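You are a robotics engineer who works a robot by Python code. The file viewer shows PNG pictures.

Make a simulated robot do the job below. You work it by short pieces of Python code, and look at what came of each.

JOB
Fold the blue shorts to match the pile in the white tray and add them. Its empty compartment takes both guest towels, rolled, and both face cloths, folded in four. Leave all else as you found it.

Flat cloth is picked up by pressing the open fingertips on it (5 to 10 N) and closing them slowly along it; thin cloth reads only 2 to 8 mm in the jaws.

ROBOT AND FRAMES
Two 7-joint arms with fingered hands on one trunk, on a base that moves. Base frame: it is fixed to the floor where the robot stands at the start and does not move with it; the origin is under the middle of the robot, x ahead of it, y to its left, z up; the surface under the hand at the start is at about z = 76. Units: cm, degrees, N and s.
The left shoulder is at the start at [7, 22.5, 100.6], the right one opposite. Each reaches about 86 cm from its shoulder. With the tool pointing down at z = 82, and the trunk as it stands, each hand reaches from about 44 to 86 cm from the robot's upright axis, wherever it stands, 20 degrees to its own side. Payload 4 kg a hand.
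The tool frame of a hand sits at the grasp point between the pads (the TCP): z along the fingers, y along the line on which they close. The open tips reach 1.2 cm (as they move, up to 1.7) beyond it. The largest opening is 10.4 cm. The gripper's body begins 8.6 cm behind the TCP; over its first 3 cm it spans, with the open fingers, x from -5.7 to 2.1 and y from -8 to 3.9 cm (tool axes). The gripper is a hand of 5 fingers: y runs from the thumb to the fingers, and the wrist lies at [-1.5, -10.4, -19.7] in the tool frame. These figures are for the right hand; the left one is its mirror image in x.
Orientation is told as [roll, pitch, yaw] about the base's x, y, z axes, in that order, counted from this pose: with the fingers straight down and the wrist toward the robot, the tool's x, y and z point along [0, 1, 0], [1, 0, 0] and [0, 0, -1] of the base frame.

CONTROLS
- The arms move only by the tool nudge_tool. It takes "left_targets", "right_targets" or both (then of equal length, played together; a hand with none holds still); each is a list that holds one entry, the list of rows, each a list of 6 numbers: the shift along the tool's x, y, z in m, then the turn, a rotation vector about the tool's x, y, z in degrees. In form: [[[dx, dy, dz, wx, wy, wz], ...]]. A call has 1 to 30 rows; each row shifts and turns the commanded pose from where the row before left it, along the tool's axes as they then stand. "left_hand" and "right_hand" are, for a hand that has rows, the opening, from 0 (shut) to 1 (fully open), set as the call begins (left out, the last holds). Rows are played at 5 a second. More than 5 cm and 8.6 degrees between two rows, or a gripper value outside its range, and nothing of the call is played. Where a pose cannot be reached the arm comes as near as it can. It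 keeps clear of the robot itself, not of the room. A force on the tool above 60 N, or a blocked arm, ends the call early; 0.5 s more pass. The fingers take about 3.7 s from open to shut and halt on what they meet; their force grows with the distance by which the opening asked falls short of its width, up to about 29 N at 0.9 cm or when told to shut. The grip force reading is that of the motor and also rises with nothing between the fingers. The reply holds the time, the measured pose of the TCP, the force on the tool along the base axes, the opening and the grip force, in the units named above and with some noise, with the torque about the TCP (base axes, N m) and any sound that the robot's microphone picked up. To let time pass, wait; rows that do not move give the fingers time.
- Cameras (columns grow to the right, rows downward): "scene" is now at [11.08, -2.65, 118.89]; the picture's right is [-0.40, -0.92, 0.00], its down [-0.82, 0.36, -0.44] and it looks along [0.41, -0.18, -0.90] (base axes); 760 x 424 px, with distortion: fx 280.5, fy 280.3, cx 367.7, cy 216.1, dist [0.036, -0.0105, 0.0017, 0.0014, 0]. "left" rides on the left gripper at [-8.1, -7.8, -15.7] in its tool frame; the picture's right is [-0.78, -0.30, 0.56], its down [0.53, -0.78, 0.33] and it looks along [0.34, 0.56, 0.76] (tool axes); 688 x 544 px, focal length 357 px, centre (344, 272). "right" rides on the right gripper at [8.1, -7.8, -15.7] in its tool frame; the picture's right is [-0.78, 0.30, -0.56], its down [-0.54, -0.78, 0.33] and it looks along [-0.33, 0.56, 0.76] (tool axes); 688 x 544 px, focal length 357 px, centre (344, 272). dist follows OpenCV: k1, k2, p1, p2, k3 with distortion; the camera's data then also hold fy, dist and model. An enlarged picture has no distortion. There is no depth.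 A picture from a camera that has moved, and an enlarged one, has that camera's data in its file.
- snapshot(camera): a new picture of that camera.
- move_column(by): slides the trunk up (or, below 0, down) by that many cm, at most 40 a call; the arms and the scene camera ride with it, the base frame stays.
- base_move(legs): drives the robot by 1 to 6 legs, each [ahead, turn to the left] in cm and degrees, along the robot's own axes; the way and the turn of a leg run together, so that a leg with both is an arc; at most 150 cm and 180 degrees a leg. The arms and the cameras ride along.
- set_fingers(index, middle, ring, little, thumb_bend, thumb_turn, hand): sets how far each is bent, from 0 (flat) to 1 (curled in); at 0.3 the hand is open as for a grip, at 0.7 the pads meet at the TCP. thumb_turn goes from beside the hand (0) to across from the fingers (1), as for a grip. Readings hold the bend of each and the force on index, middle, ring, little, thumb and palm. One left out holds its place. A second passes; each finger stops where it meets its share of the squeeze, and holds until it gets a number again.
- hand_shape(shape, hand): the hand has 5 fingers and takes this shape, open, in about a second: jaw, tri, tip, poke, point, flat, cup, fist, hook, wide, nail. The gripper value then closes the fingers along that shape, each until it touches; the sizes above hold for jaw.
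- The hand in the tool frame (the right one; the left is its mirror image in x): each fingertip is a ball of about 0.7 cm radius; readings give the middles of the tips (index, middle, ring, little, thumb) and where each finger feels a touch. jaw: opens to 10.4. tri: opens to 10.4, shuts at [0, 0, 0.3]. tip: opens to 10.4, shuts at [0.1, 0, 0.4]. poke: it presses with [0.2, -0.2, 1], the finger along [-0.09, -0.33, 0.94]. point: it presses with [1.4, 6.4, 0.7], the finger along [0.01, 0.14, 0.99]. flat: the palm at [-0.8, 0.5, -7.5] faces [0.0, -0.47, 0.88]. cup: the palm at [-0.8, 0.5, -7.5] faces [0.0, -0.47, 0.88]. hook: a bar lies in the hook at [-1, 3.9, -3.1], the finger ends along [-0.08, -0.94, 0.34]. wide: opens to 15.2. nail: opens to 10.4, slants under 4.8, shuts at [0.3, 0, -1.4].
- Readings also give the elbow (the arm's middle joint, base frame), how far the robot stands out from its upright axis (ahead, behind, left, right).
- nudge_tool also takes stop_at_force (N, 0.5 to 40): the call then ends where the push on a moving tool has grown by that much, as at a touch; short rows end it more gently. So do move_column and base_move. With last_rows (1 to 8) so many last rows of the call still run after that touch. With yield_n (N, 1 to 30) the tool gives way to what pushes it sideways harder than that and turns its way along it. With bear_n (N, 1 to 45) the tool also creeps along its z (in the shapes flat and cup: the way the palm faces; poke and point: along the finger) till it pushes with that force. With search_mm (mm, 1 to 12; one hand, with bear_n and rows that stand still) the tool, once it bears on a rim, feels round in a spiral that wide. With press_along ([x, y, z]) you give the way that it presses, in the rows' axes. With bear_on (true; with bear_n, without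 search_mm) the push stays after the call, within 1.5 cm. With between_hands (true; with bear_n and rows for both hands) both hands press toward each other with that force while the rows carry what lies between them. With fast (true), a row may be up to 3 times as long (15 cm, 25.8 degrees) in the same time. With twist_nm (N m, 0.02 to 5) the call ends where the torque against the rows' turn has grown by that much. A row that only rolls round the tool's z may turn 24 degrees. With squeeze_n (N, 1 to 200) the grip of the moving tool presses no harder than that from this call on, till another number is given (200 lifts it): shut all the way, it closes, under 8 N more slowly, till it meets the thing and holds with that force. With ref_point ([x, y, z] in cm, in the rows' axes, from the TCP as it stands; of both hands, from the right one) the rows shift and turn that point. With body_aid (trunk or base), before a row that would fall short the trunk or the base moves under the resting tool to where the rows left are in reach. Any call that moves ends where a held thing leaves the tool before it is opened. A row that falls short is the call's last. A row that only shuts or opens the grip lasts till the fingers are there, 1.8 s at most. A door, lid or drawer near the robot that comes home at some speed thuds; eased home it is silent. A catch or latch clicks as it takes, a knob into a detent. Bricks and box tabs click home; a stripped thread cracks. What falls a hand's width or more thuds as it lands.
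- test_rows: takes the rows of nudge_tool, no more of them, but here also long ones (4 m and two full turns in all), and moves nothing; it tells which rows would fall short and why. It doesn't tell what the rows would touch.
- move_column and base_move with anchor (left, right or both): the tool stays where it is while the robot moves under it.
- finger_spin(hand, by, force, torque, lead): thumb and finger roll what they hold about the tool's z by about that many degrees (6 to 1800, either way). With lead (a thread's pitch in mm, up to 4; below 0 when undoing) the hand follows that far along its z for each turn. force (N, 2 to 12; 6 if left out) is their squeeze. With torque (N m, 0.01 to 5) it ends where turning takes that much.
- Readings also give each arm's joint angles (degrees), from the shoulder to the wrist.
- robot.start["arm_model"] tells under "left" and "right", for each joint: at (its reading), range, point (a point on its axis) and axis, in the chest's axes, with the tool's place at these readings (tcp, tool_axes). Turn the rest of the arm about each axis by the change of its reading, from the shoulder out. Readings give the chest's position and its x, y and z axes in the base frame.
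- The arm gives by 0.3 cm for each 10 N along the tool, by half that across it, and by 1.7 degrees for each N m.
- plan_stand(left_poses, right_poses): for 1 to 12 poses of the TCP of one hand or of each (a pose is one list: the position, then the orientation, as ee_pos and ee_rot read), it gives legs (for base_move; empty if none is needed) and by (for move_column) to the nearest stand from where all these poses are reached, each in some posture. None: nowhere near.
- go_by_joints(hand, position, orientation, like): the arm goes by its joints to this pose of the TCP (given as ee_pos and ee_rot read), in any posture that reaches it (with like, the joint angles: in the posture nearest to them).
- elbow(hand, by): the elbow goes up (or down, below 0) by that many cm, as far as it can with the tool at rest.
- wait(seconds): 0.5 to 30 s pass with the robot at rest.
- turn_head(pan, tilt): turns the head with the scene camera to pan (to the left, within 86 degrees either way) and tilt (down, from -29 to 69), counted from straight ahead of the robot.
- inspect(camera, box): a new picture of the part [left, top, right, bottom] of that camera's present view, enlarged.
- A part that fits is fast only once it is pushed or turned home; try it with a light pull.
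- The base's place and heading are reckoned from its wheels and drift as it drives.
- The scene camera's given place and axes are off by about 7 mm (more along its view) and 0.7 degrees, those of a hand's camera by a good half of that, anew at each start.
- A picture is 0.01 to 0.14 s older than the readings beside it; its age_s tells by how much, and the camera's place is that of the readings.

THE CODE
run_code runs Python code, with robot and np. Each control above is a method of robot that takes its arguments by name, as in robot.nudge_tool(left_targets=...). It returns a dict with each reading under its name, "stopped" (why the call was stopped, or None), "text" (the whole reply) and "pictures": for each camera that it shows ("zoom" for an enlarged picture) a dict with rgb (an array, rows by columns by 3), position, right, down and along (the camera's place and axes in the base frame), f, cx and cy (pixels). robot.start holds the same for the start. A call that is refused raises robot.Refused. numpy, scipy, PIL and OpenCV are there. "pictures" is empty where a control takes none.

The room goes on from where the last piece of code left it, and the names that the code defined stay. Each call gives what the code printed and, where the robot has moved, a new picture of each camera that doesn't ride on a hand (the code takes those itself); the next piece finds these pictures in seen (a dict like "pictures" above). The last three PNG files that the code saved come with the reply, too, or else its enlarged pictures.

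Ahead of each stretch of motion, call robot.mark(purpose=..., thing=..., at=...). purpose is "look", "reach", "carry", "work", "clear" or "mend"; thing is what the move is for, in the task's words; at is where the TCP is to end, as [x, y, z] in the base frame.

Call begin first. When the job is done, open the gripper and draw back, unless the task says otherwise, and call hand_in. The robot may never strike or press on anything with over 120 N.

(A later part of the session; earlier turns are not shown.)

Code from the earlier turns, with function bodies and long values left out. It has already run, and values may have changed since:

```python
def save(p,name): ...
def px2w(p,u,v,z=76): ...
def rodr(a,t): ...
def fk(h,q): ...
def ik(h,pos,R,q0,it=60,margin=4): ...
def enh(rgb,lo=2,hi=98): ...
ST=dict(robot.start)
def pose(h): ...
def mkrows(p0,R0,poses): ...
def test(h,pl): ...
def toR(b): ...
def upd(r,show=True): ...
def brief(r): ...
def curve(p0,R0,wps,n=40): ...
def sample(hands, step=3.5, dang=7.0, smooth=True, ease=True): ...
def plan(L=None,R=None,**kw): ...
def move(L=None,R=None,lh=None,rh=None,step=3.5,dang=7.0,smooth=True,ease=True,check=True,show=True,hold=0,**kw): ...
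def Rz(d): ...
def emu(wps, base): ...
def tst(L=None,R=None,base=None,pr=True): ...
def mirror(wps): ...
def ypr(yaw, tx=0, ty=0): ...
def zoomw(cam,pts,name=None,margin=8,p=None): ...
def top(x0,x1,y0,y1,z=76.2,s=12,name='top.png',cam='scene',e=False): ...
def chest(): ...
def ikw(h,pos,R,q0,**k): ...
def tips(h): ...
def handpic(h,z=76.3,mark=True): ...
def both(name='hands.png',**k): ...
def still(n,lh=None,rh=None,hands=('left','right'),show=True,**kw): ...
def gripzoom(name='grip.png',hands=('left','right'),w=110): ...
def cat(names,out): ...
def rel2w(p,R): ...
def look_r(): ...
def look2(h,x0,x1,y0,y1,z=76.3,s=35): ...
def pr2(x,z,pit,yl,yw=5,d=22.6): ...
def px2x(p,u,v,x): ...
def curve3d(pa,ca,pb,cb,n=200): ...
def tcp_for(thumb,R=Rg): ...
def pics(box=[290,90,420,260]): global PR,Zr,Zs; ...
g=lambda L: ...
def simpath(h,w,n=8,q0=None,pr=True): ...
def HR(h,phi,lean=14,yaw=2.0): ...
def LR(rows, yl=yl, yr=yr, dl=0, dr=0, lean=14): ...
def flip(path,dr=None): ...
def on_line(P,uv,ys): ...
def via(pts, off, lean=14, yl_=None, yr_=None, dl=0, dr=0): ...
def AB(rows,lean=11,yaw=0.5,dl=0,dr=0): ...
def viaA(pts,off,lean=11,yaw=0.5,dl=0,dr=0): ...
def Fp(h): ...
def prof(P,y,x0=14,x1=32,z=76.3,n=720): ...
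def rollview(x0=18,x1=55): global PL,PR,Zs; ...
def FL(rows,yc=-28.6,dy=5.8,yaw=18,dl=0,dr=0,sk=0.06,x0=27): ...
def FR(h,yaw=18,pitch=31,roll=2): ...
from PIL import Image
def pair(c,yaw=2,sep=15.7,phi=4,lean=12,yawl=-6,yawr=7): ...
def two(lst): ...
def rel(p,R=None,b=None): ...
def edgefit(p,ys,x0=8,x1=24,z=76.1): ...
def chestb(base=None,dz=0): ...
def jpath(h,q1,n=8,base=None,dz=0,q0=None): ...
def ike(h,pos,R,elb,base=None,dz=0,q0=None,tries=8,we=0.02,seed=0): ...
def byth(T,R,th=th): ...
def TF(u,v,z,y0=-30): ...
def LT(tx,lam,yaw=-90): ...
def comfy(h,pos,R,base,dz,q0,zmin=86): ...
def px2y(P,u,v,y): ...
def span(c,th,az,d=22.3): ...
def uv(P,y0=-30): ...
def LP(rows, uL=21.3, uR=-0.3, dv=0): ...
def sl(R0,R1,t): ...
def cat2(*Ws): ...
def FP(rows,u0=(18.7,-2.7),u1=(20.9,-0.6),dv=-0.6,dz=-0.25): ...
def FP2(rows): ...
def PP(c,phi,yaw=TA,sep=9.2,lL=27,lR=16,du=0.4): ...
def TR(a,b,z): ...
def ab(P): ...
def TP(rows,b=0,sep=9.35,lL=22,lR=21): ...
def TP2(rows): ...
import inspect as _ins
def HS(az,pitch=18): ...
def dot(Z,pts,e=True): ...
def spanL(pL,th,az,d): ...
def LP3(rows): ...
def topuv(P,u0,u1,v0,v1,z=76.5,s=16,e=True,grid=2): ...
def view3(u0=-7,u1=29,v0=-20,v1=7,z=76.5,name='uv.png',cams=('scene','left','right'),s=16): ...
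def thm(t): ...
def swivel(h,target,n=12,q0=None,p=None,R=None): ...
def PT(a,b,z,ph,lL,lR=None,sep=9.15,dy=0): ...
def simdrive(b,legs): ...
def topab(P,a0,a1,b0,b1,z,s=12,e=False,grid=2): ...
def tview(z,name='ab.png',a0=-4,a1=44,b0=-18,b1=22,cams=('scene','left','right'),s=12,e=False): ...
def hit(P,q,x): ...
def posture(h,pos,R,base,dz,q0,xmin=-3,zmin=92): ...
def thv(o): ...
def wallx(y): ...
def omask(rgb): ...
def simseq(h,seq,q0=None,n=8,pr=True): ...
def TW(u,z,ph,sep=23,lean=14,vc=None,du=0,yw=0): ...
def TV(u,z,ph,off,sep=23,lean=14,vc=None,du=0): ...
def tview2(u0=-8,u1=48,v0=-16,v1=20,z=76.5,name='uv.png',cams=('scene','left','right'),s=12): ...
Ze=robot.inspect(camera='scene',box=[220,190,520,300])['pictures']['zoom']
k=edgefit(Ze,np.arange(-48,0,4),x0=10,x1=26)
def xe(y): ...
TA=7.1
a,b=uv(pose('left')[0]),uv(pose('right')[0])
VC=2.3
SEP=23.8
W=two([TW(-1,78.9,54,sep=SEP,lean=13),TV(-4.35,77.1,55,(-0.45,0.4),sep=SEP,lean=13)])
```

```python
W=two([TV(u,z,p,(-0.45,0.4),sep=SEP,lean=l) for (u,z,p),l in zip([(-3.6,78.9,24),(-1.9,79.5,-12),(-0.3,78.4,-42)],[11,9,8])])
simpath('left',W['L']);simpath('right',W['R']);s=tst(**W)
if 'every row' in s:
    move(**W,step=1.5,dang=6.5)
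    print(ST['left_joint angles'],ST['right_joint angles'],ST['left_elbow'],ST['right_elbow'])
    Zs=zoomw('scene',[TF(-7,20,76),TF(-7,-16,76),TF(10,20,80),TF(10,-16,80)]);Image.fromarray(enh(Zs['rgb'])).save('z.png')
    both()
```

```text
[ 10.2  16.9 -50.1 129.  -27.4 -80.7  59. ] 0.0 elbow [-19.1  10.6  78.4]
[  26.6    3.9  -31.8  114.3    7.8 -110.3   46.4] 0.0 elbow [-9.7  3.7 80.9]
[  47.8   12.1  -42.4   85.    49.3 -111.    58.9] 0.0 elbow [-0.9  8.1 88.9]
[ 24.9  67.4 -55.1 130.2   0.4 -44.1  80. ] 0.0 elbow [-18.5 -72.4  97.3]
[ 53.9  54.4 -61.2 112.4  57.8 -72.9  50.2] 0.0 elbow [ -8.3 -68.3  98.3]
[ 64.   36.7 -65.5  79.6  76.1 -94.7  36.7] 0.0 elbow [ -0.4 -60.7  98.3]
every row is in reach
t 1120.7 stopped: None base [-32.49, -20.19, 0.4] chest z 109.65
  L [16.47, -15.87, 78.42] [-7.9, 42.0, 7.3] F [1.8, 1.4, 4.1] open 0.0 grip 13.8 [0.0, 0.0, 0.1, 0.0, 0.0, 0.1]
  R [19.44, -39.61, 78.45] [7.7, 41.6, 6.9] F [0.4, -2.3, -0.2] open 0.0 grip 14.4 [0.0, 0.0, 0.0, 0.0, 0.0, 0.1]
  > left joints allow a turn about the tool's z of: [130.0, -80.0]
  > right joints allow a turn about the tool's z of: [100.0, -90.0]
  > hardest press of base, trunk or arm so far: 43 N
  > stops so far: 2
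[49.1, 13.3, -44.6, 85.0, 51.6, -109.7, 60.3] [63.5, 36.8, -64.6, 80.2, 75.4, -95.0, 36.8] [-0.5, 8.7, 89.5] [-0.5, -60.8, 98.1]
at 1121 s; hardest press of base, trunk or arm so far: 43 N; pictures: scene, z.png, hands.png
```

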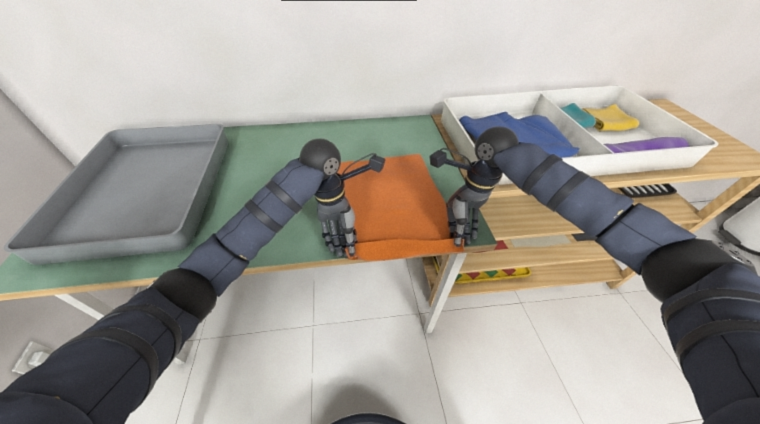

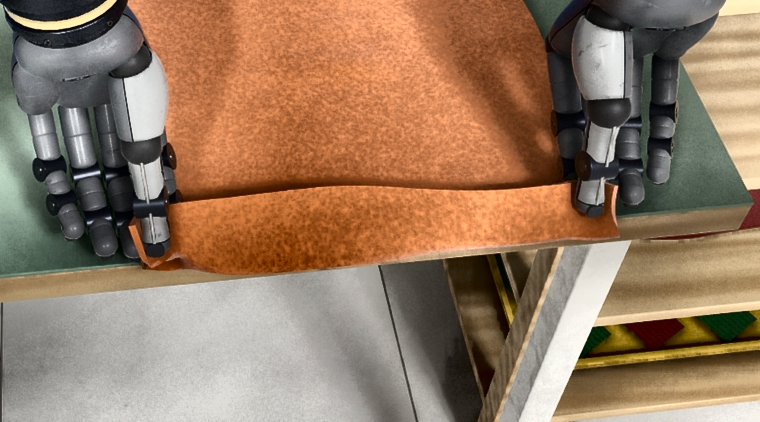

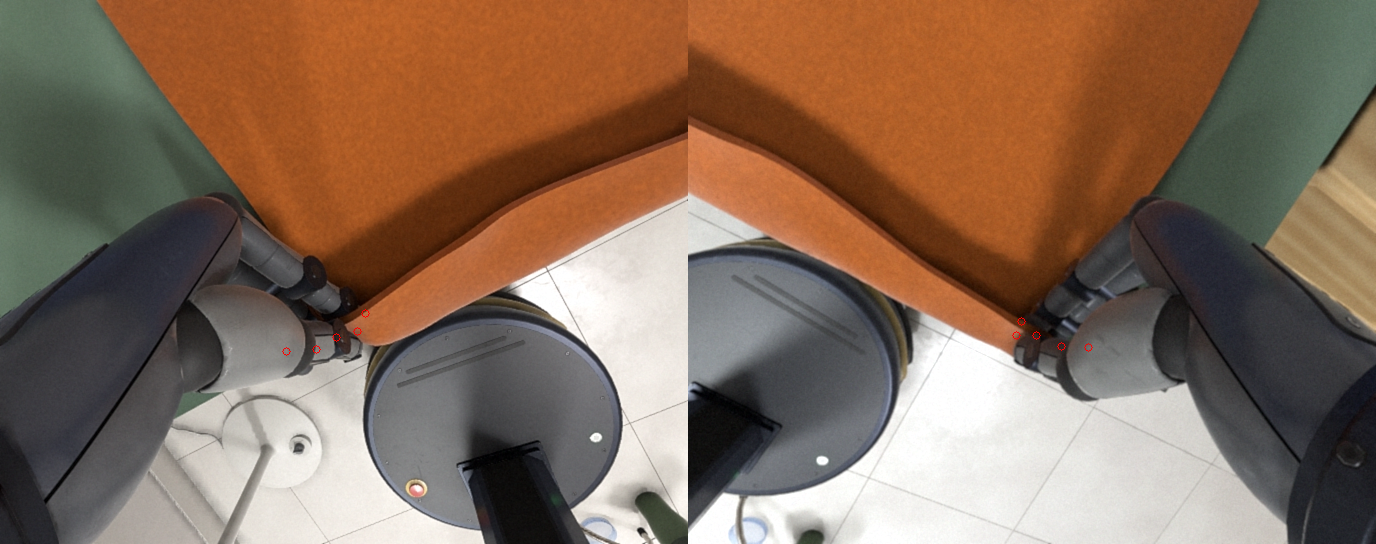

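```python
PL=robot.snapshot(camera='left')['pictures']['left'];PR=robot.snapshot(camera='right')['pictures']['right']
hs=[(175,204),(230,197),(290,189),(340,185),(400,187),(460,189),(520,187),(570,183)]
print('hem');
for p in curve3d(Zs,hs,PL,[(360,310),(400,287),(450,250),(505,207),(560,183),(620,160),(687,137)]): print(uv(p[:3]),p[3].round(1))
for p in curve3d(Zs,hs,PR,[(0,120),(50,141),(95,163),(150,204),(220,255),(280,292),(330,322)]): print(' R',uv(p[:3]),p[3].round(1))
print('fold',[uv(px2w(PL,*q,77.4))[:2].tolist() for q in [(385,345),(450,313),(520,278),(600,237),(687,196)]],[uv(px2w(PR,*q,77.4))[:2].tolist() for q in [(0,191),(100,240),(200,290),(300,340)]])
print(uv(PL['position']),uv(PR['position']))
```

```text
hem
[ 1.5 12.6 79.2] 0.1
[ 1.7  9.7 79.2] 0.0
[ 2.1  6.2 78.8] 0.0
[ 2.3  3.4 78.5] 0.0
[ 1.9  0.1 78.4] 0.0
[ 1.3 -3.2 78.4] 0.0
[ 1.1 -5.6 77.2] 2.8
[ 0.9 -7.4 76.6] 5.2
 R [ 2.2 11.2 76.2] 3.7
 R [ 2.1  9.  77.8] 1.5
 R [ 2.1  6.3 78.9] 0.0
 R [ 2.1  3.4 78.7] 0.0
 R [ 1.6  0.2 78.7] 0.0
 R [ 1.1 -3.1 78.6] 0.0
 R [ 0.9 -6.5 78.6] 0.0
 R [ 0.8 -8.9 78.7] 0.6
fold [[-1.4, 12.8], [-1.4, 8.9], [-1.4, 5.0], [-1.3, 1.0], [-1.4, -2.9]] [[-1.3, 7.5], [-1.2, 3.0], [-1.2, -2.2], [-1.2, -8.1]]
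[ 5.7  8.3 96. ] [ 5.5 -3.8 96. ]
at 1121 s; hardest press of base, trunk or arm so far: 43 N; pictures: none, as the robot has not moved
```

```python
import linecache
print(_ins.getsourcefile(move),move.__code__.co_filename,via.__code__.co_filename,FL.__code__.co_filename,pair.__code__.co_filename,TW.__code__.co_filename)
ks=[k for k in linecache.cache if isinstance(k,str) and ('piece' in k or 'code' in k or '<' in k)]
print(len(ks),ks[:5],ks[-5:])
```

```text
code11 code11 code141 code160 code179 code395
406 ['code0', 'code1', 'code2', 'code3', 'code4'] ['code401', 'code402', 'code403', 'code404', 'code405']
at 1121 s; hardest press of base, trunk or arm so far: 43 N; pictures: none, as the robot has not moved
```

```python
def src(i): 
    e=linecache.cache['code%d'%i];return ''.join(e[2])
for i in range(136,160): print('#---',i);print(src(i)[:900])
```

```text
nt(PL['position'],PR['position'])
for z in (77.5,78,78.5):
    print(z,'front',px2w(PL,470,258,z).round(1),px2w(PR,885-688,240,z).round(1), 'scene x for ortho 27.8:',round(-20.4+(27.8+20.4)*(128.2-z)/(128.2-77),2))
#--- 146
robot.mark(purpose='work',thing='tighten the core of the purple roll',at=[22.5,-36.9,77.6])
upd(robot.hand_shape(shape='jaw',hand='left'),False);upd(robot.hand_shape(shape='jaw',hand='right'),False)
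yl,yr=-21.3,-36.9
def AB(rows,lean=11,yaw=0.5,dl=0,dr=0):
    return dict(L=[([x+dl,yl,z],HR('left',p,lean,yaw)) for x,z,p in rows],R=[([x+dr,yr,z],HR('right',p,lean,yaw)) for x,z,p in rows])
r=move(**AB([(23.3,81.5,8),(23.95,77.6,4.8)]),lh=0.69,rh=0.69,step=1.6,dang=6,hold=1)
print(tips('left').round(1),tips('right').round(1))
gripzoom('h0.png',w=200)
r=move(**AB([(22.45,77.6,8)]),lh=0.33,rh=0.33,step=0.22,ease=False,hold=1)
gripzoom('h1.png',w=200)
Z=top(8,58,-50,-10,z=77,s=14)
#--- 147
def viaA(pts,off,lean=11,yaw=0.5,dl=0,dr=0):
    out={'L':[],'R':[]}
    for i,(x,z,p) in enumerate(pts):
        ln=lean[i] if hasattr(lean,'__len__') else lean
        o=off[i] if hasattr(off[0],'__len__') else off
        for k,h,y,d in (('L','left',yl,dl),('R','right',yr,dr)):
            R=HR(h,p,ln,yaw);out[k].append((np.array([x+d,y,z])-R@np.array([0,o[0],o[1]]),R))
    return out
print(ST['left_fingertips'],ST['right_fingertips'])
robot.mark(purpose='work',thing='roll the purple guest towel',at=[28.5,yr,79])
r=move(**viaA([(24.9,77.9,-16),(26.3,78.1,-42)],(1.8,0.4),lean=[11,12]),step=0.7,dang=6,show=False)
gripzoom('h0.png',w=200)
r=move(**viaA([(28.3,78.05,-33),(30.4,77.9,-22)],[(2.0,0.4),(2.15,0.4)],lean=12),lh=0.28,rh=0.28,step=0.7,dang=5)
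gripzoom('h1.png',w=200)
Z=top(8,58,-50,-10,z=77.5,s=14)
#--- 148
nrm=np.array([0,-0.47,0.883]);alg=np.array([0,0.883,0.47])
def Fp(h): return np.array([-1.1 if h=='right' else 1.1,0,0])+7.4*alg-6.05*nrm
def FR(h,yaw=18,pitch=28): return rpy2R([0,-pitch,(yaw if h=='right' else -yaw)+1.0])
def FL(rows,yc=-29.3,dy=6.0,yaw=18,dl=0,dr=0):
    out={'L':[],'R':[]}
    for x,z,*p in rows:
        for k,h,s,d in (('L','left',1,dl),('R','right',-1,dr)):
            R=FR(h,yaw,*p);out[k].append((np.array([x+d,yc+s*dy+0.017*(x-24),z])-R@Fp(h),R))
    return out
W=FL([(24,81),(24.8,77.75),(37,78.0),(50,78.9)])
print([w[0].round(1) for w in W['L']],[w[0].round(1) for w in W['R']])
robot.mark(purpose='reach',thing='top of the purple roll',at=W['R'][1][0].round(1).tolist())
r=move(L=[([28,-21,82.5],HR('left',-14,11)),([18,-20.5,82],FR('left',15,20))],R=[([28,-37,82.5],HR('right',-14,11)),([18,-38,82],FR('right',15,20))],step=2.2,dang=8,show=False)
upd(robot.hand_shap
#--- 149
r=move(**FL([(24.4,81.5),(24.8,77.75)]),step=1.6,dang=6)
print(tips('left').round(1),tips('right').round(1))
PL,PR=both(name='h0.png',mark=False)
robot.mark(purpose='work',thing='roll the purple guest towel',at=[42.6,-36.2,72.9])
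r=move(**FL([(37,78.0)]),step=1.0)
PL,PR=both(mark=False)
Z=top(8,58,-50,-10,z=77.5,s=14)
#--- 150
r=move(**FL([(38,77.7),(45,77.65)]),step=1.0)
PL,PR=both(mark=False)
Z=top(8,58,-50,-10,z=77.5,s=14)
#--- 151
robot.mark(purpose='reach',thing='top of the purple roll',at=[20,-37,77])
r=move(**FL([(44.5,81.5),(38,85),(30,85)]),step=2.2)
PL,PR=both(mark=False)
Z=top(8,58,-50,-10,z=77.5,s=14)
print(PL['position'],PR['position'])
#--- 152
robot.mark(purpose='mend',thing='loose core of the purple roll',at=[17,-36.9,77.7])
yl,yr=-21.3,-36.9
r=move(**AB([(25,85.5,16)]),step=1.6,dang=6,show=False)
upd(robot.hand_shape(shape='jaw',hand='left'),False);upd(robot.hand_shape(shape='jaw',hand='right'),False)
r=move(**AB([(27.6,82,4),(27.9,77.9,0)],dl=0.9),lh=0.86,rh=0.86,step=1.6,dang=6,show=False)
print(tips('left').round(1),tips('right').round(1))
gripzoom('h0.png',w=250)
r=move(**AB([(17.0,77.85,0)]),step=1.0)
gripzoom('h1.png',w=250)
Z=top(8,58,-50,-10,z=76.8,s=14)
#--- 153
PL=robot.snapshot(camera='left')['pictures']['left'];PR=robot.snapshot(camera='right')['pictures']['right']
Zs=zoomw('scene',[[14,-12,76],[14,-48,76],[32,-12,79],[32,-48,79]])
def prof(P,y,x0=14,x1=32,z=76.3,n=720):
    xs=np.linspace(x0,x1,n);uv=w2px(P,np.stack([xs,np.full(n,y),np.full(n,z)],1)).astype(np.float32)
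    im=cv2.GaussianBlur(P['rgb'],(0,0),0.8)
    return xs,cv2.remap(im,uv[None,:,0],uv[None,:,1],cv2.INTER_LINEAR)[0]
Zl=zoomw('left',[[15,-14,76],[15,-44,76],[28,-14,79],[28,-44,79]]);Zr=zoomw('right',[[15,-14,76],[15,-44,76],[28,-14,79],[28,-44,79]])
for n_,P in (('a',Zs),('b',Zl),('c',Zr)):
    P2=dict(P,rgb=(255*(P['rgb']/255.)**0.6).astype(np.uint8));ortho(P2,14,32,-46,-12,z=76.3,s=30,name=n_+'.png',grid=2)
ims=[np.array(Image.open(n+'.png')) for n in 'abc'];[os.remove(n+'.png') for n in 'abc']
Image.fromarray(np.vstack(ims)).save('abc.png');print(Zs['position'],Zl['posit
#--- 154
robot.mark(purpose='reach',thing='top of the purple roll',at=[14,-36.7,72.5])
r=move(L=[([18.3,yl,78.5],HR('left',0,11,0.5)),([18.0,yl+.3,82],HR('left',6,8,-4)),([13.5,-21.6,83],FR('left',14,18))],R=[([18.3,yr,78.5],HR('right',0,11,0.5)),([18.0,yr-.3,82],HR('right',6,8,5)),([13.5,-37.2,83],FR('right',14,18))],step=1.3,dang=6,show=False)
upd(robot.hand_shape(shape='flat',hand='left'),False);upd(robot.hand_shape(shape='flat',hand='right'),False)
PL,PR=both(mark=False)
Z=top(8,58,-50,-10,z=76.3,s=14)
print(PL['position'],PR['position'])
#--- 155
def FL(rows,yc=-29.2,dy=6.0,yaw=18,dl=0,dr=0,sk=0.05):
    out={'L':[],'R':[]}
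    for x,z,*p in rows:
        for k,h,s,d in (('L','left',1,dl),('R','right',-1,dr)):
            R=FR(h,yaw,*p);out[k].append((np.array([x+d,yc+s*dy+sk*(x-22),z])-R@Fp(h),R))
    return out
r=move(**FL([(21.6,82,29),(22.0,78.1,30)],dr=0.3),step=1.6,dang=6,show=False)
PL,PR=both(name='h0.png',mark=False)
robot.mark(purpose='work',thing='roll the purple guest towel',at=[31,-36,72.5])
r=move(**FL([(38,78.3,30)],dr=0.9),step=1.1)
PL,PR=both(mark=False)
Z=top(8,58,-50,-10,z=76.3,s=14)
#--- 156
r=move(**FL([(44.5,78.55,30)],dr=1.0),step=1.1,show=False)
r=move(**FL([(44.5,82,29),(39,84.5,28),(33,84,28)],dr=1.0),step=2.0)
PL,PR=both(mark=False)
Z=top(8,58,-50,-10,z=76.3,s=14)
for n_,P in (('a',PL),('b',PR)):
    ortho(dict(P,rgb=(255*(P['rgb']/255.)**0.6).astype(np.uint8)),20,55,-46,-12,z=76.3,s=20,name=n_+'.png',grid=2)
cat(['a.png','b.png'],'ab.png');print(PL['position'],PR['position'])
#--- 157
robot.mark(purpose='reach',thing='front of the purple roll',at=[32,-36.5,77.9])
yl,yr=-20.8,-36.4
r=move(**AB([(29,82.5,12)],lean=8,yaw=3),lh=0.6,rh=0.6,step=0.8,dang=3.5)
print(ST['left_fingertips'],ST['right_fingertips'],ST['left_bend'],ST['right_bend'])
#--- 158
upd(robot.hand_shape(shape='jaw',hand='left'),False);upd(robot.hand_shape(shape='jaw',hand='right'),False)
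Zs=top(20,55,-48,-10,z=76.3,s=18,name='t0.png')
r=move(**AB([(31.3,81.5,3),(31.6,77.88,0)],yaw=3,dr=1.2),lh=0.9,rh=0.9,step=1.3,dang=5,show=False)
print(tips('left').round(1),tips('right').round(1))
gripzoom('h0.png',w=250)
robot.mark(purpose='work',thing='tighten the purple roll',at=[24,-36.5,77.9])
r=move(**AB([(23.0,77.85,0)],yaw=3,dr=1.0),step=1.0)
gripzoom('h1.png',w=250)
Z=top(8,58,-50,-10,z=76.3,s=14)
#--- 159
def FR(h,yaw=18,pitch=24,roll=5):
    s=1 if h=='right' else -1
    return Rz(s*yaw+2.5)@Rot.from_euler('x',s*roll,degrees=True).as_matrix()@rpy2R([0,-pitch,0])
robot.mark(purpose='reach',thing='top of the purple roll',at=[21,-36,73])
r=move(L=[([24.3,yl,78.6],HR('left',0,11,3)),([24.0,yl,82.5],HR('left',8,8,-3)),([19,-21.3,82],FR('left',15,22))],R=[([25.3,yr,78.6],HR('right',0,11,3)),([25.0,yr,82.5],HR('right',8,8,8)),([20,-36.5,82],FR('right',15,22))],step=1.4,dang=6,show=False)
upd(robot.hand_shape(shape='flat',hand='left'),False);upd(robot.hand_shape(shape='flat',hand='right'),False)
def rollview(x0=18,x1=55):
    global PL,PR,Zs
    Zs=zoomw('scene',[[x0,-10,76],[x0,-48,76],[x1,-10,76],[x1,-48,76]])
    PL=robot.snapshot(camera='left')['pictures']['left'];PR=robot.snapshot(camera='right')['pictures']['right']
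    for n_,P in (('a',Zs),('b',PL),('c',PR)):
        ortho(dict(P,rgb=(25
at 1121 s; hardest press of base, trunk or arm so far: 43 N; pictures: none, as the robot has not moved
```

```python
W=two([TV(1.8,77.95,-30,(1.2,0.4),sep=SEP,lean=8),TV(3.3,77.7,-10,(1.55,0.4),sep=SEP,lean=8)])
move(**W,lh=0.15,rh=0.15,squeeze_n=200,step=0.6,dang=5)
Zs=zoomw('scene',[TF(-7,20,76),TF(-7,-16,76),TF(10,20,80),TF(10,-16,80)]);Image.fromarray(enh(Zs['rgb'])).save('z.png')
gripzoom('h1.png',w=170)
print([uv(t).tolist() for t in tips('left')],[uv(t).tolist() for t in tips('right')])
```

```text
t 1122.8 stopped: None base [-32.49, -20.19, 0.4] chest z 109.78
  L [18.05, -15.62, 78.33] [-7.9, 10.0, 7.0] F [-0.1, -0.6, 4.4] open 1.31 grip 1.2 [0.1, 0.0, 0.0, 0.0, 0.0, 0.0]
  R [20.97, -39.39, 78.32] [8.1, 10.2, 7.1] F [0.3, -0.2, -0.5] open 1.73 grip 0.0 [0.1, 0.0, 0.0, 0.0, 0.1, 0.0]
  > left joints allow a turn about the tool's z of: [220.0, -110.0]
  > right joints allow a turn about the tool's z of: [150.0, -180.0]
  > hardest press of base, trunk or arm so far: 43 N
  > stops so far: 2
[[3.2, 13.6, 77.8], [2.9, 15.3, 77.7], [2.7, 17.0, 77.7], [3.1, 18.6, 78.8], [0.9, 14.2, 78.3]] [[3.2, -8.9, 77.8], [3.2, -10.7, 77.5], [3.3, -12.4, 77.7], [3.8, -14.1, 78.6], [0.2, -9.6, 78.4]]
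at 1123 s; hardest press of base, trunk or arm so far: 43 N; pictures: scene, z.png, h1.png
```

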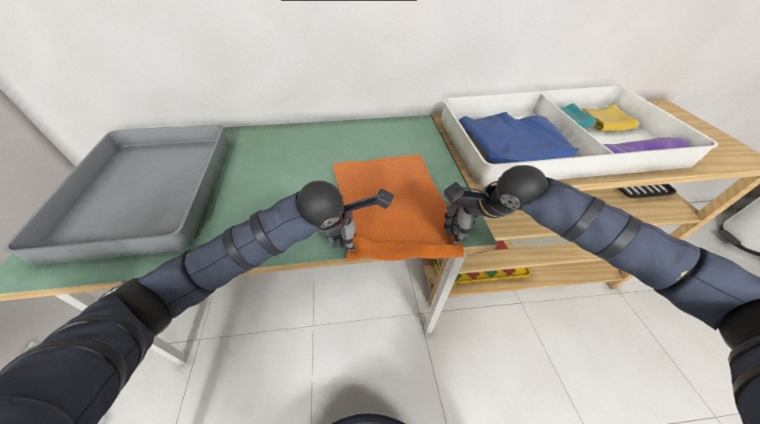

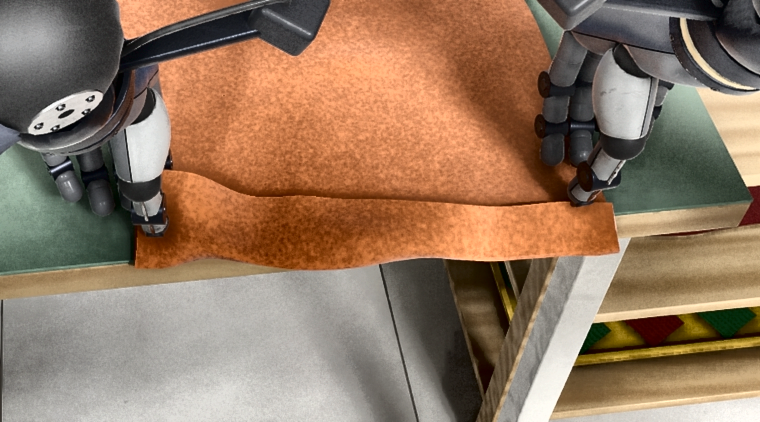

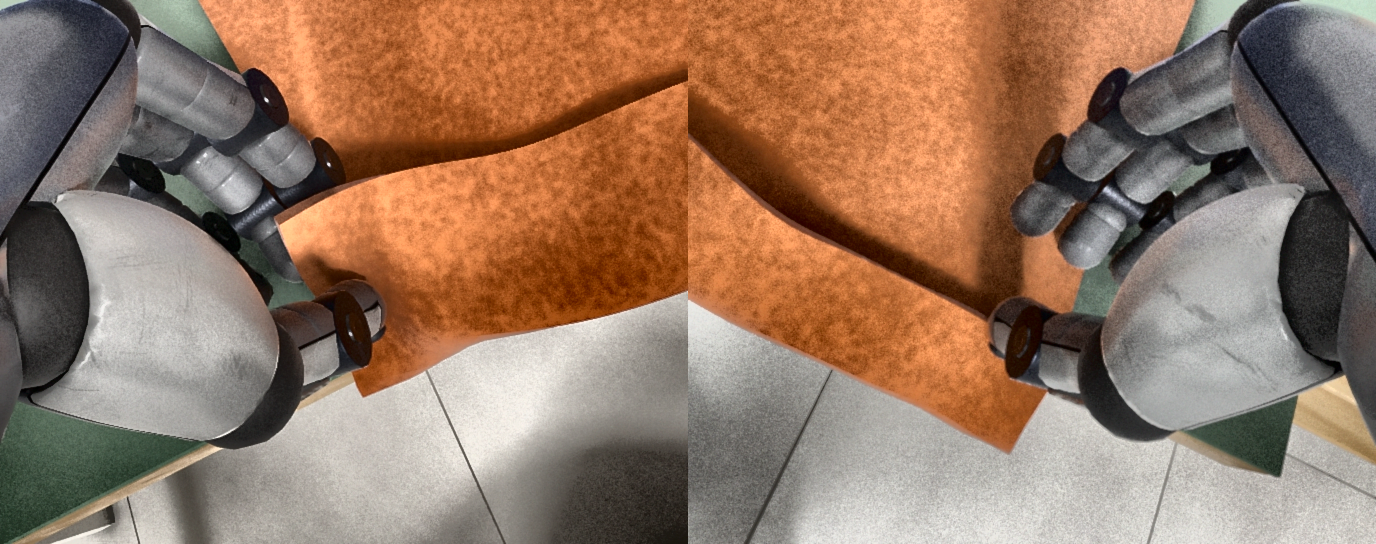

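```python
RLr=HR('left',-10,8,TA);RRr=HR('right',-10,8,TA)
WL=[byth(TF(0.7,14.2,78.5),RLr,thv(.42))];WR=[byth(TF(1.4,-9.6,78.1),RRr,thv(.42))]
print(uv(WL[0][0]),uv(WR[0][0]),uv(WR[0][0]+RRr@[-1.1,3.0,0.4]),uv(WL[0][0]+RLr@[1.1,3.0,0.4]))
RLr=HR('left',-3,8,TA);RRr=HR('right',0,8,TA)
WL=[byth(TF(0.7,14.2,78.4),RLr,thv(.42))];WR=[byth(TF(1.4,-9.6,78.05),RRr,thv(.42))]
print(uv(WR[0][0]+RRr@[-1.1,3.0,0.4]),uv(WL[0][0]+RLr@[1.1,3.0,0.4]))
move(L=WL,R=WR,lh=0.42,rh=0.42,step=0.55,ease=False)
Zs=zoomw('scene',[TF(-7,20,76),TF(-7,-16,76),TF(10,20,80),TF(10,-16,80)]);Image.fromarray(enh(Zs['rgb'])).save('z.png')
gripzoom('h1.png',w=170)
print([uv(t).tolist() for t in tips('left')],[uv(t).tolist() for t in tips('right')])
```

```text
[ 3.7 14.2 78.3] [ 4.4 -9.6 77.9] [  7.3 -10.7  76.8] [ 6.6 15.3 77.2]
[  7.4 -10.7  77.8] [ 6.7 15.3 77.9]
t 1124.3 stopped: None base [-32.49, -20.19, 0.4] chest z 109.72
  L [19.79, -15.43, 78.57] [-8.3, 3.1, 7.3] F [0.0, -0.9, 3.3] open 4.27 grip 0.1 [0.0, 0.1, 0.0, 0.0, 0.0, 0.0]
  R [23.48, -38.98, 78.42] [7.9, 0.2, 6.9] F [-1.1, -0.2, 0.2] open 4.34 grip 0.0 [0.0, 0.1, 0.0, 0.0, 0.0, 0.0]
  > left joints allow a turn about the tool's z of: [230.0, -100.0]
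  > right joints allow a turn about the tool's z of: [140.0, -190.0]
  > hardest press of base, trunk or arm so far: 43 N
  > stops so far: 2
[[6.5, 13.6, 78.2], [6.5, 15.3, 77.8], [6.5, 17.0, 78.0], [6.7, 18.7, 79.0], [0.6, 14.2, 78.4]] [[7.3, -8.9, 78.1], [7.3, -10.6, 77.9], [7.4, -12.4, 77.9], [7.6, -14.0, 79.0], [1.4, -9.6, 78.1]]
at 1126 s; hardest press of base, trunk or arm so far: 43 N; pictures: scene, z.png, h1.png
```

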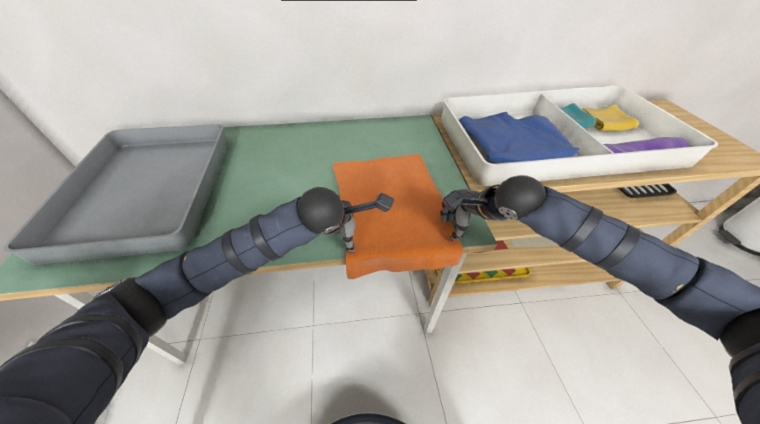

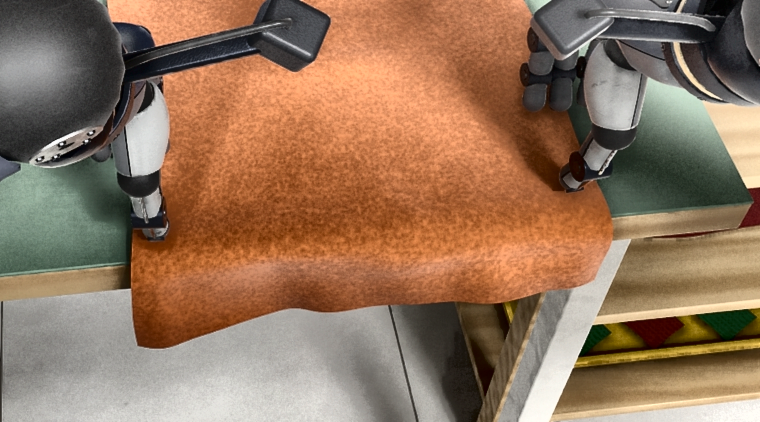

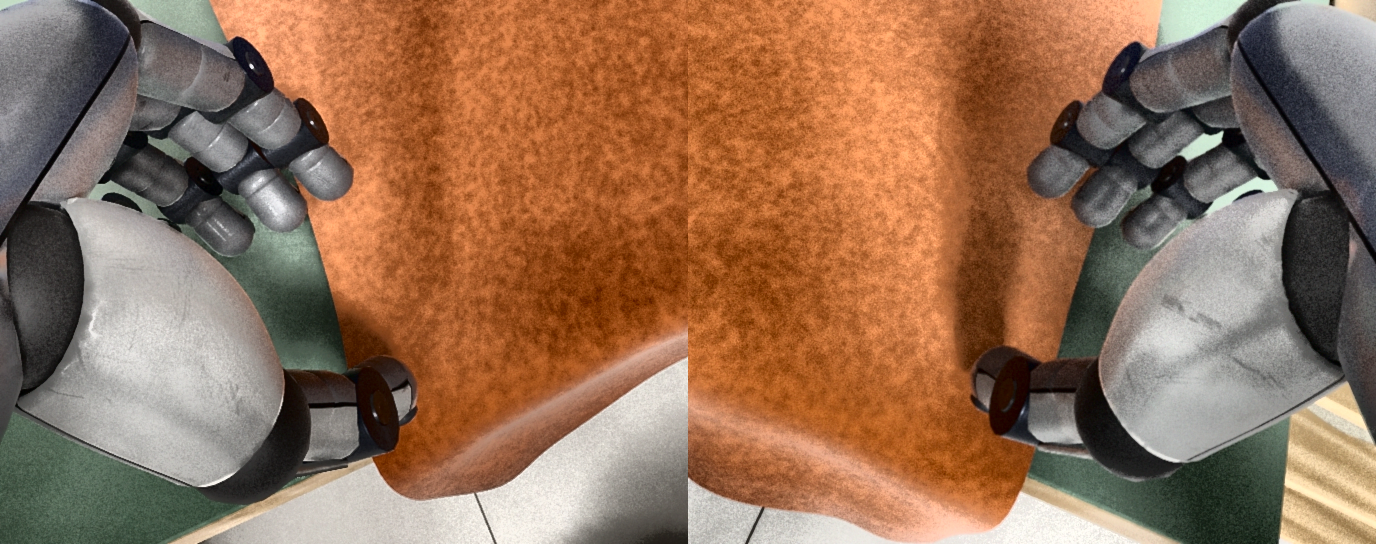

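```python
print('fan foot',px2w(PL,272,440,3).round(0),px2w(PL,320,440,2).round(0),px2w(PL,222,440,2).round(0))
VC=2.0;SEP=18.4
W=two([TW(2.6,81.5,2,sep=23,lean=9),TW(-3,83,28,sep=20.5,lean=12),TW(-8.3,79.5,55,sep=SEP),TW(-8.8,74.6,70,sep=SEP)])
Wn=two([TW(-2,74.3,70,sep=SEP),TW(-1,77,68,sep=SEP)])
simpath('left',W['L']+Wn['L']);simpath('right',W['R']+Wn['R']);tst(**W)
```

```text
fan foot [-32.  42.   3.] [-38.  28.   2.] [-28.  59.   2.]
[ 49.2  24.7 -61.9 114.9  21.1 -94.1  76.2] 0.0 elbow [-2.2 14.7 90.4]
[ 42.6  26.1 -79.1 129.8 -17.7 -96.2  86.8] 0.0 elbow [-5.1 15.3 87.5]
[  34.4   24.3 -101.   119.2  -63.4  -96.6   98.7] 0.0 elbow [-8.9 14.3 84. ]
[  31.2   20.6 -107.3   99.3  -80.3  -99.5  110.8] 0.0 elbow [-10.2  12.3  82.4]
[  36.    21.2 -103.6   93.8  -74.8  -93.1  116.9] 0.01 elbow [-7.9 12.6 84. ]
[  38.4   23.2 -101.8  100.   -71.1  -91.3  112.9] 0.01 elbow [-7.  13.7 85.1]
[ 50.6  54.5 -58.6 114.2  45.6 -64.   52.6] 0.0 elbow [ -9.  -68.4  97.5]
[ 25.3  66.8 -52.4 133.9  -0.6 -46.4  80.2] 0.0 elbow [-18.2 -72.3  97.2]
[-10.4  60.  -43.  126.4 -82.6 -41.5 126.6] 0.0 elbow [-27.2 -70.5  92.1]
[  -7.6   50.6  -50.8  106.  -115.6  -56.   149.9] 0.0 elbow [-27.2 -67.2  87.6]
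[   1.8   45.2  -50.4   98.4 -114.4  -49.4  152.8] 0.01 elbow [-23.5 -64.9  85.4]
[   1.7   46.9  -47.2  104.4 -108.   -43.6  147.6] 0.01 elbow [-23.5 -65.7  86.2]
every row is in reach
at 1126 s; hardest press of base, trunk or arm so far: 43 N; pictures: scene
```

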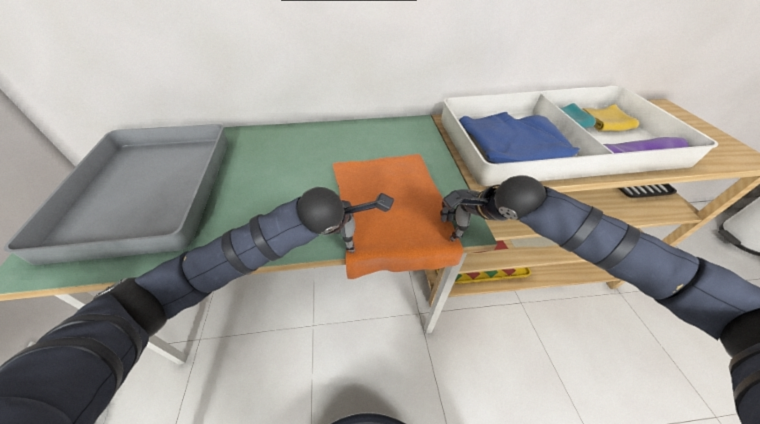

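```python
P=robot.snapshot(camera='scene')['pictures']['scene']
Image.fromarray(P['rgb']).resize((1520,848)).save('scene.png')
both()
view3(-10,40,-18,20,76.5,'uv.png',s=10)
for h in ('left','right'):
    print(h,uv(pose(h)[0]),[uv(t) for t in tips(h)],ST[h+'_joint angles'])
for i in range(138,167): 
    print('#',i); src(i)
```

```text
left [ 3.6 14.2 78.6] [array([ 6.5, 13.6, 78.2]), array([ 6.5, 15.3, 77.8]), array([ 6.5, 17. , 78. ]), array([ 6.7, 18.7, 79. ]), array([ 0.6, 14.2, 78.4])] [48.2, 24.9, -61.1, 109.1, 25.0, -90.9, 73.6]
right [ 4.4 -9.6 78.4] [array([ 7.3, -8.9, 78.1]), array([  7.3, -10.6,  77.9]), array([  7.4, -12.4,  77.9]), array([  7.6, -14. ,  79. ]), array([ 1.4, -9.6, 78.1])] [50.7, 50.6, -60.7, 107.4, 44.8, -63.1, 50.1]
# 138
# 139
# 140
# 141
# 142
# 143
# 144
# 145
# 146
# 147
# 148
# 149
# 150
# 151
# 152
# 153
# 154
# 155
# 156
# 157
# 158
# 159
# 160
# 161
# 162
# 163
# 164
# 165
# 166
at 1126 s; hardest press of base, trunk or arm so far: 43 N; pictures: scene.png, hands.png, uv.png
```

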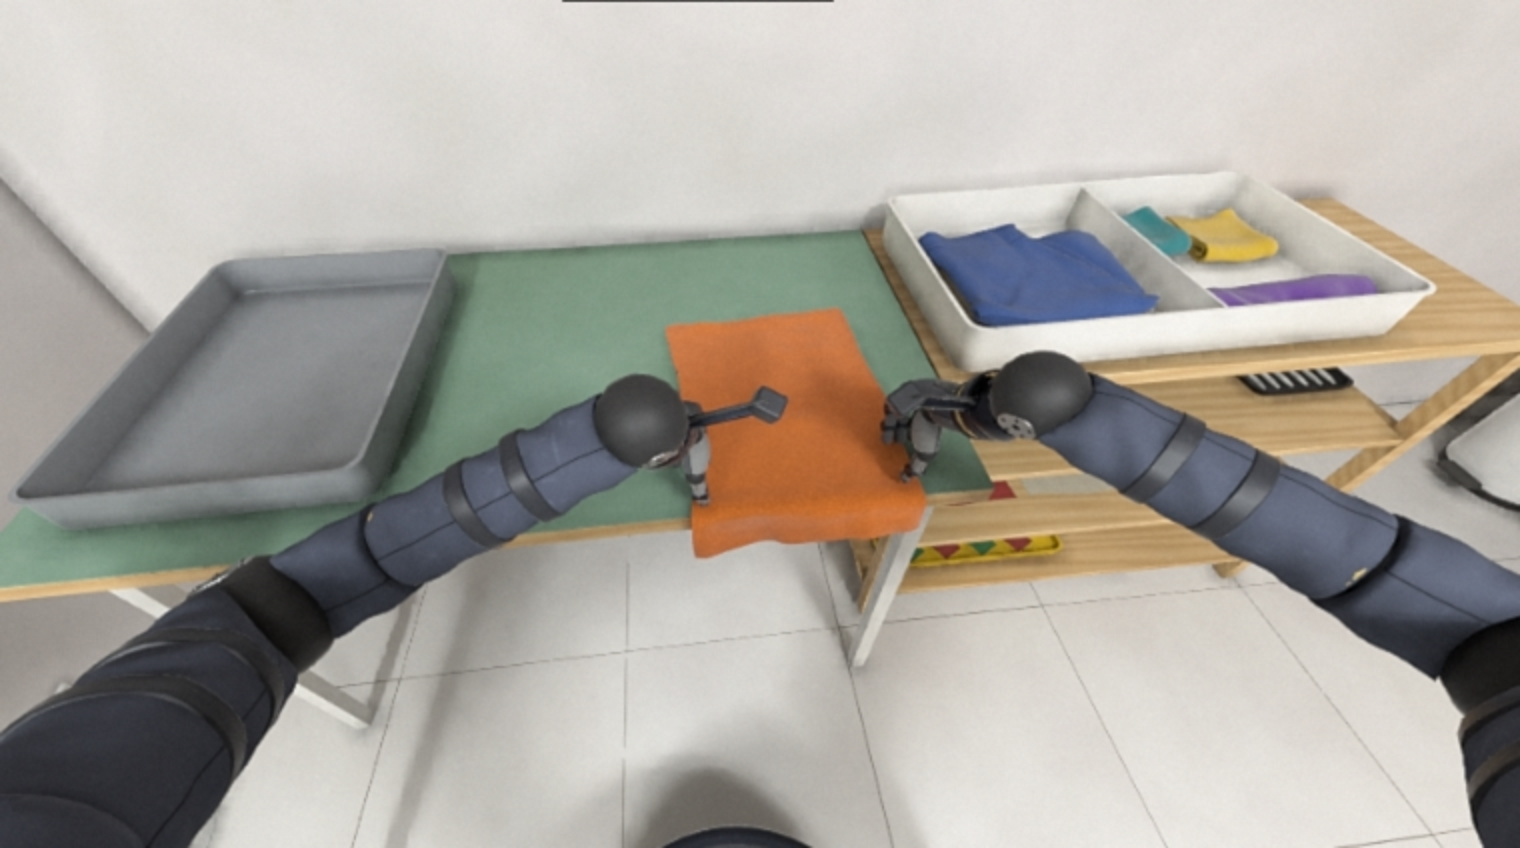

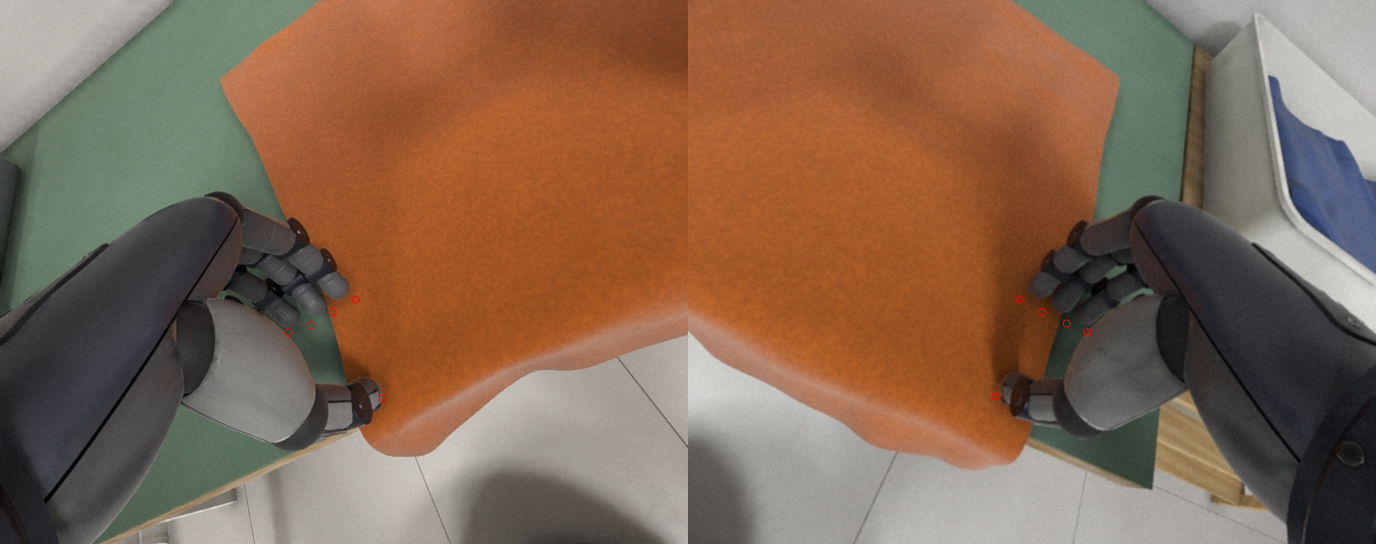

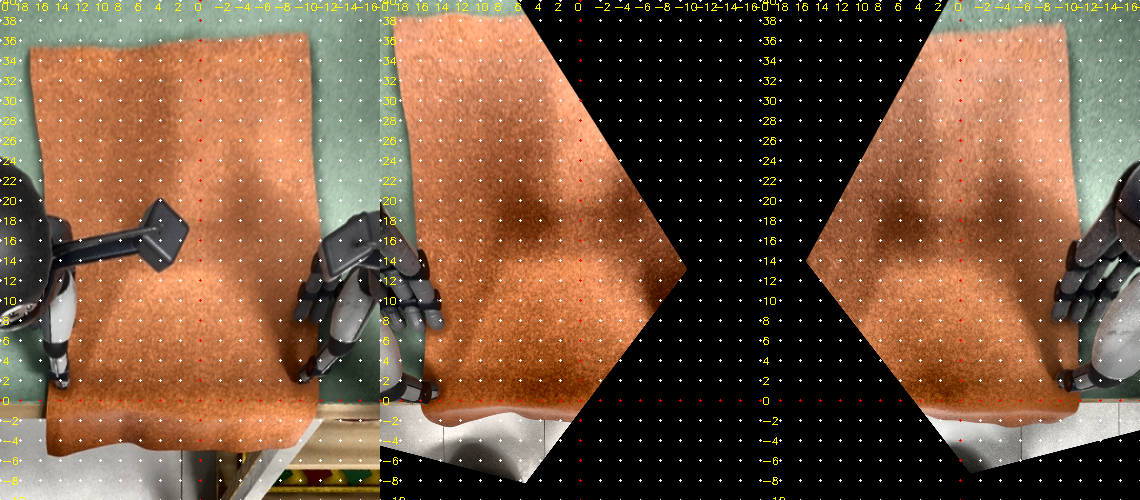

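```python
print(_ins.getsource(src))
n=380
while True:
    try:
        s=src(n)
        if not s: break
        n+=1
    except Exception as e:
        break
print(n)
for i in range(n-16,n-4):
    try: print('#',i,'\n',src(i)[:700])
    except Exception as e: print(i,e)
```

```text
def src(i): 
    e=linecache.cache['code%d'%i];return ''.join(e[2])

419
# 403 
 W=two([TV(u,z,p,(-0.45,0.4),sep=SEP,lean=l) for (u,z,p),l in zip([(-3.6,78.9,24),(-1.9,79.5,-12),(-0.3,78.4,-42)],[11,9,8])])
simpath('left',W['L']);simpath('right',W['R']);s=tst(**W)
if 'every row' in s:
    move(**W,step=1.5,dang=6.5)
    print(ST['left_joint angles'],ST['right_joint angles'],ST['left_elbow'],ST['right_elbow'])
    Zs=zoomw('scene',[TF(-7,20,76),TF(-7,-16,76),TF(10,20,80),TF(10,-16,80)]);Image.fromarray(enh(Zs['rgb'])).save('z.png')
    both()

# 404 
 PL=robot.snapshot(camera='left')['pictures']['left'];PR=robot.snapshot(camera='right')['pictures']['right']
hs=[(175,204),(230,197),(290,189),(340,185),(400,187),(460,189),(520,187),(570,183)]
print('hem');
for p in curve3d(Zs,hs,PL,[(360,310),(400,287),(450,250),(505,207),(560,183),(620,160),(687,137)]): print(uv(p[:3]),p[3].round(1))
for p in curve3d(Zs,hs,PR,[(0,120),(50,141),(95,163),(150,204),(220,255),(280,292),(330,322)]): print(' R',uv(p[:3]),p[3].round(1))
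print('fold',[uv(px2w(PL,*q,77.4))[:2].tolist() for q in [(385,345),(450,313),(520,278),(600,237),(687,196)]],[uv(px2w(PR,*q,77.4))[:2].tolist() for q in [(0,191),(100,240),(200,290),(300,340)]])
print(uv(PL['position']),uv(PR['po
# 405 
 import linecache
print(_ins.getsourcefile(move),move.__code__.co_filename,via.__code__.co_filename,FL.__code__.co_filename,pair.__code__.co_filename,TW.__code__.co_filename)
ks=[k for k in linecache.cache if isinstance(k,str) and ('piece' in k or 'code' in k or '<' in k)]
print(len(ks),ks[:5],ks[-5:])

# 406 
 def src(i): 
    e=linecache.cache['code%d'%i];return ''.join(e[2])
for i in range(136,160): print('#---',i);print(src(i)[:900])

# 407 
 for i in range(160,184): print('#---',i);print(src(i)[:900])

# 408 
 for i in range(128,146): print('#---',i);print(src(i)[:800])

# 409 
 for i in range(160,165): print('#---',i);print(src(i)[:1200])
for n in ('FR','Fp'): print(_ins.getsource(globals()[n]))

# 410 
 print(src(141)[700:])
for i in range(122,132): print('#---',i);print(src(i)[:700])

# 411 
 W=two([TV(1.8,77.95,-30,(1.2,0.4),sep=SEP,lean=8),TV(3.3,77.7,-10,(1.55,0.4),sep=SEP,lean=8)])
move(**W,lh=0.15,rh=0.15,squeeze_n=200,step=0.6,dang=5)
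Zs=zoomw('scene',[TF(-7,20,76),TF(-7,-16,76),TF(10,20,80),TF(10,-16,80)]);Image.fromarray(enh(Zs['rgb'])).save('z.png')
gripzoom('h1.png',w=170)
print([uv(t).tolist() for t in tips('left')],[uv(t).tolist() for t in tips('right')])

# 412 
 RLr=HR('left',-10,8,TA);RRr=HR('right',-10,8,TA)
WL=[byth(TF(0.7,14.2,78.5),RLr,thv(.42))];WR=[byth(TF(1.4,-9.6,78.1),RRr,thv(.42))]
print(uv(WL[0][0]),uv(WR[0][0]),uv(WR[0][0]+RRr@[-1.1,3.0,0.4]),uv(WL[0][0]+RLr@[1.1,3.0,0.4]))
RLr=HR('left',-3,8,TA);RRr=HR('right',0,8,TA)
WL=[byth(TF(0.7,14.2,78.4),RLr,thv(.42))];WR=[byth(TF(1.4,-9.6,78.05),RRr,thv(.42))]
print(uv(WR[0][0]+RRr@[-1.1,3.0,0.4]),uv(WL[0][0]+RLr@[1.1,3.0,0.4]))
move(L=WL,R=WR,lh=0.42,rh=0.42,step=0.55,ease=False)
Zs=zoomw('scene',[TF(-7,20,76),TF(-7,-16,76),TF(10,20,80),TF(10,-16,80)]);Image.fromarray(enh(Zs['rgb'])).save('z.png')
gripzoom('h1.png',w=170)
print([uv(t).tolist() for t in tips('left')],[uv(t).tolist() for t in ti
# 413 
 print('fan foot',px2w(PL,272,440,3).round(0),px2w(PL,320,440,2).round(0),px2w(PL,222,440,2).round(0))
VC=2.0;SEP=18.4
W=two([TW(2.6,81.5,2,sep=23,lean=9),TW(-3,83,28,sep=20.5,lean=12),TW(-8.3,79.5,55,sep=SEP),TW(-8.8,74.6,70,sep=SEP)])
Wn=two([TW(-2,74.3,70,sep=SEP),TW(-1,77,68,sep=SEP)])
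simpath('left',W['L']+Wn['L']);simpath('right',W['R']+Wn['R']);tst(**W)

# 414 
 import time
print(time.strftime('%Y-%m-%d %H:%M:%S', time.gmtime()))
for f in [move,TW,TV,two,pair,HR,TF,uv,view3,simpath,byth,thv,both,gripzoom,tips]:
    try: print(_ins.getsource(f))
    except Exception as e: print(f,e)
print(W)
at 1126 s; hardest press of base, trunk or arm so far: 43 N; pictures: none, as the robot has not moved
```

```python
VC=2.0;SEP=18.4
W=two([TW(2.6,81.5,2,sep=23,lean=9),TW(-3,83,28,sep=20.5,lean=12),TW(-8.3,79.5,55,sep=SEP),TW(-8.8,74.6,70,sep=SEP)])
robot.mark(purpose='mend',thing='near hem of the orange guest towel (first fold sprang open)',at=W['R'][-1][0].round(1).tolist())
r=move(**W,lh=0.5,rh=0.5,step=2.2,dang=8)
print(ST['left_joint angles'],ST['right_joint angles'],ST['left_elbow'],ST['right_elbow'])
Zs=zoomw('scene',[TF(-9,20,72),TF(-9,-16,72),TF(10,20,80),TF(10,-16,80)]);Image.fromarray(enh(Zs['rgb'])).save('z.png')
PL,PR=both()
print([uv(t).tolist() for t in tips('left')],[uv(t).tolist() for t in tips('right')])
```

```text
t 1129.1 stopped: None base [-32.5, -20.19, 0.4] chest z 109.71
  L [7.89, -19.91, 74.58] [-13.1, -70.5, 6.3] F [-2.1, -1.9, 1.5] open 5.0 grip 0.2 [0.1, 0.0, 0.0, 0.0, 0.0, 0.0]
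  R [10.07, -38.22, 74.57] [14.3, -70.4, 7.1] F [-0.5, 0.5, 2.1] open 5.08 grip 0.1 [0.1, 0.0, 0.0, 0.0, 0.0, 0.1]
  > left joints allow a turn about the tool's z of: [200.0, -110.0]
  > right joints allow a turn about the tool's z of: [210.0, -180.0]
  > hardest press of base, trunk or arm so far: 43 N
  > stops so far: 2
[31.0, 20.7, -107.1, 99.1, -80.8, -99.3, 110.6] [-5.9, 51.3, -53.2, 105.5, -115.0, -57.6, 149.9] [-10.3, 12.4, 82.4] [-26.6, -67.4, 87.8]
[[-7.4, 10.5, 77.6], [-7.0, 12.2, 77.5], [-7.0, 13.9, 77.5], [-7.6, 15.6, 78.0], [-9.5, 11.2, 71.3]] [[-7.5, -6.5, 77.6], [-7.1, -8.2, 77.5], [-6.9, -9.8, 77.4], [-7.8, -11.6, 78.0], [-9.7, -7.1, 71.3]]
at 1129 s; hardest press of base, trunk or arm so far: 43 N; pictures: scene, z.png, hands.png
```

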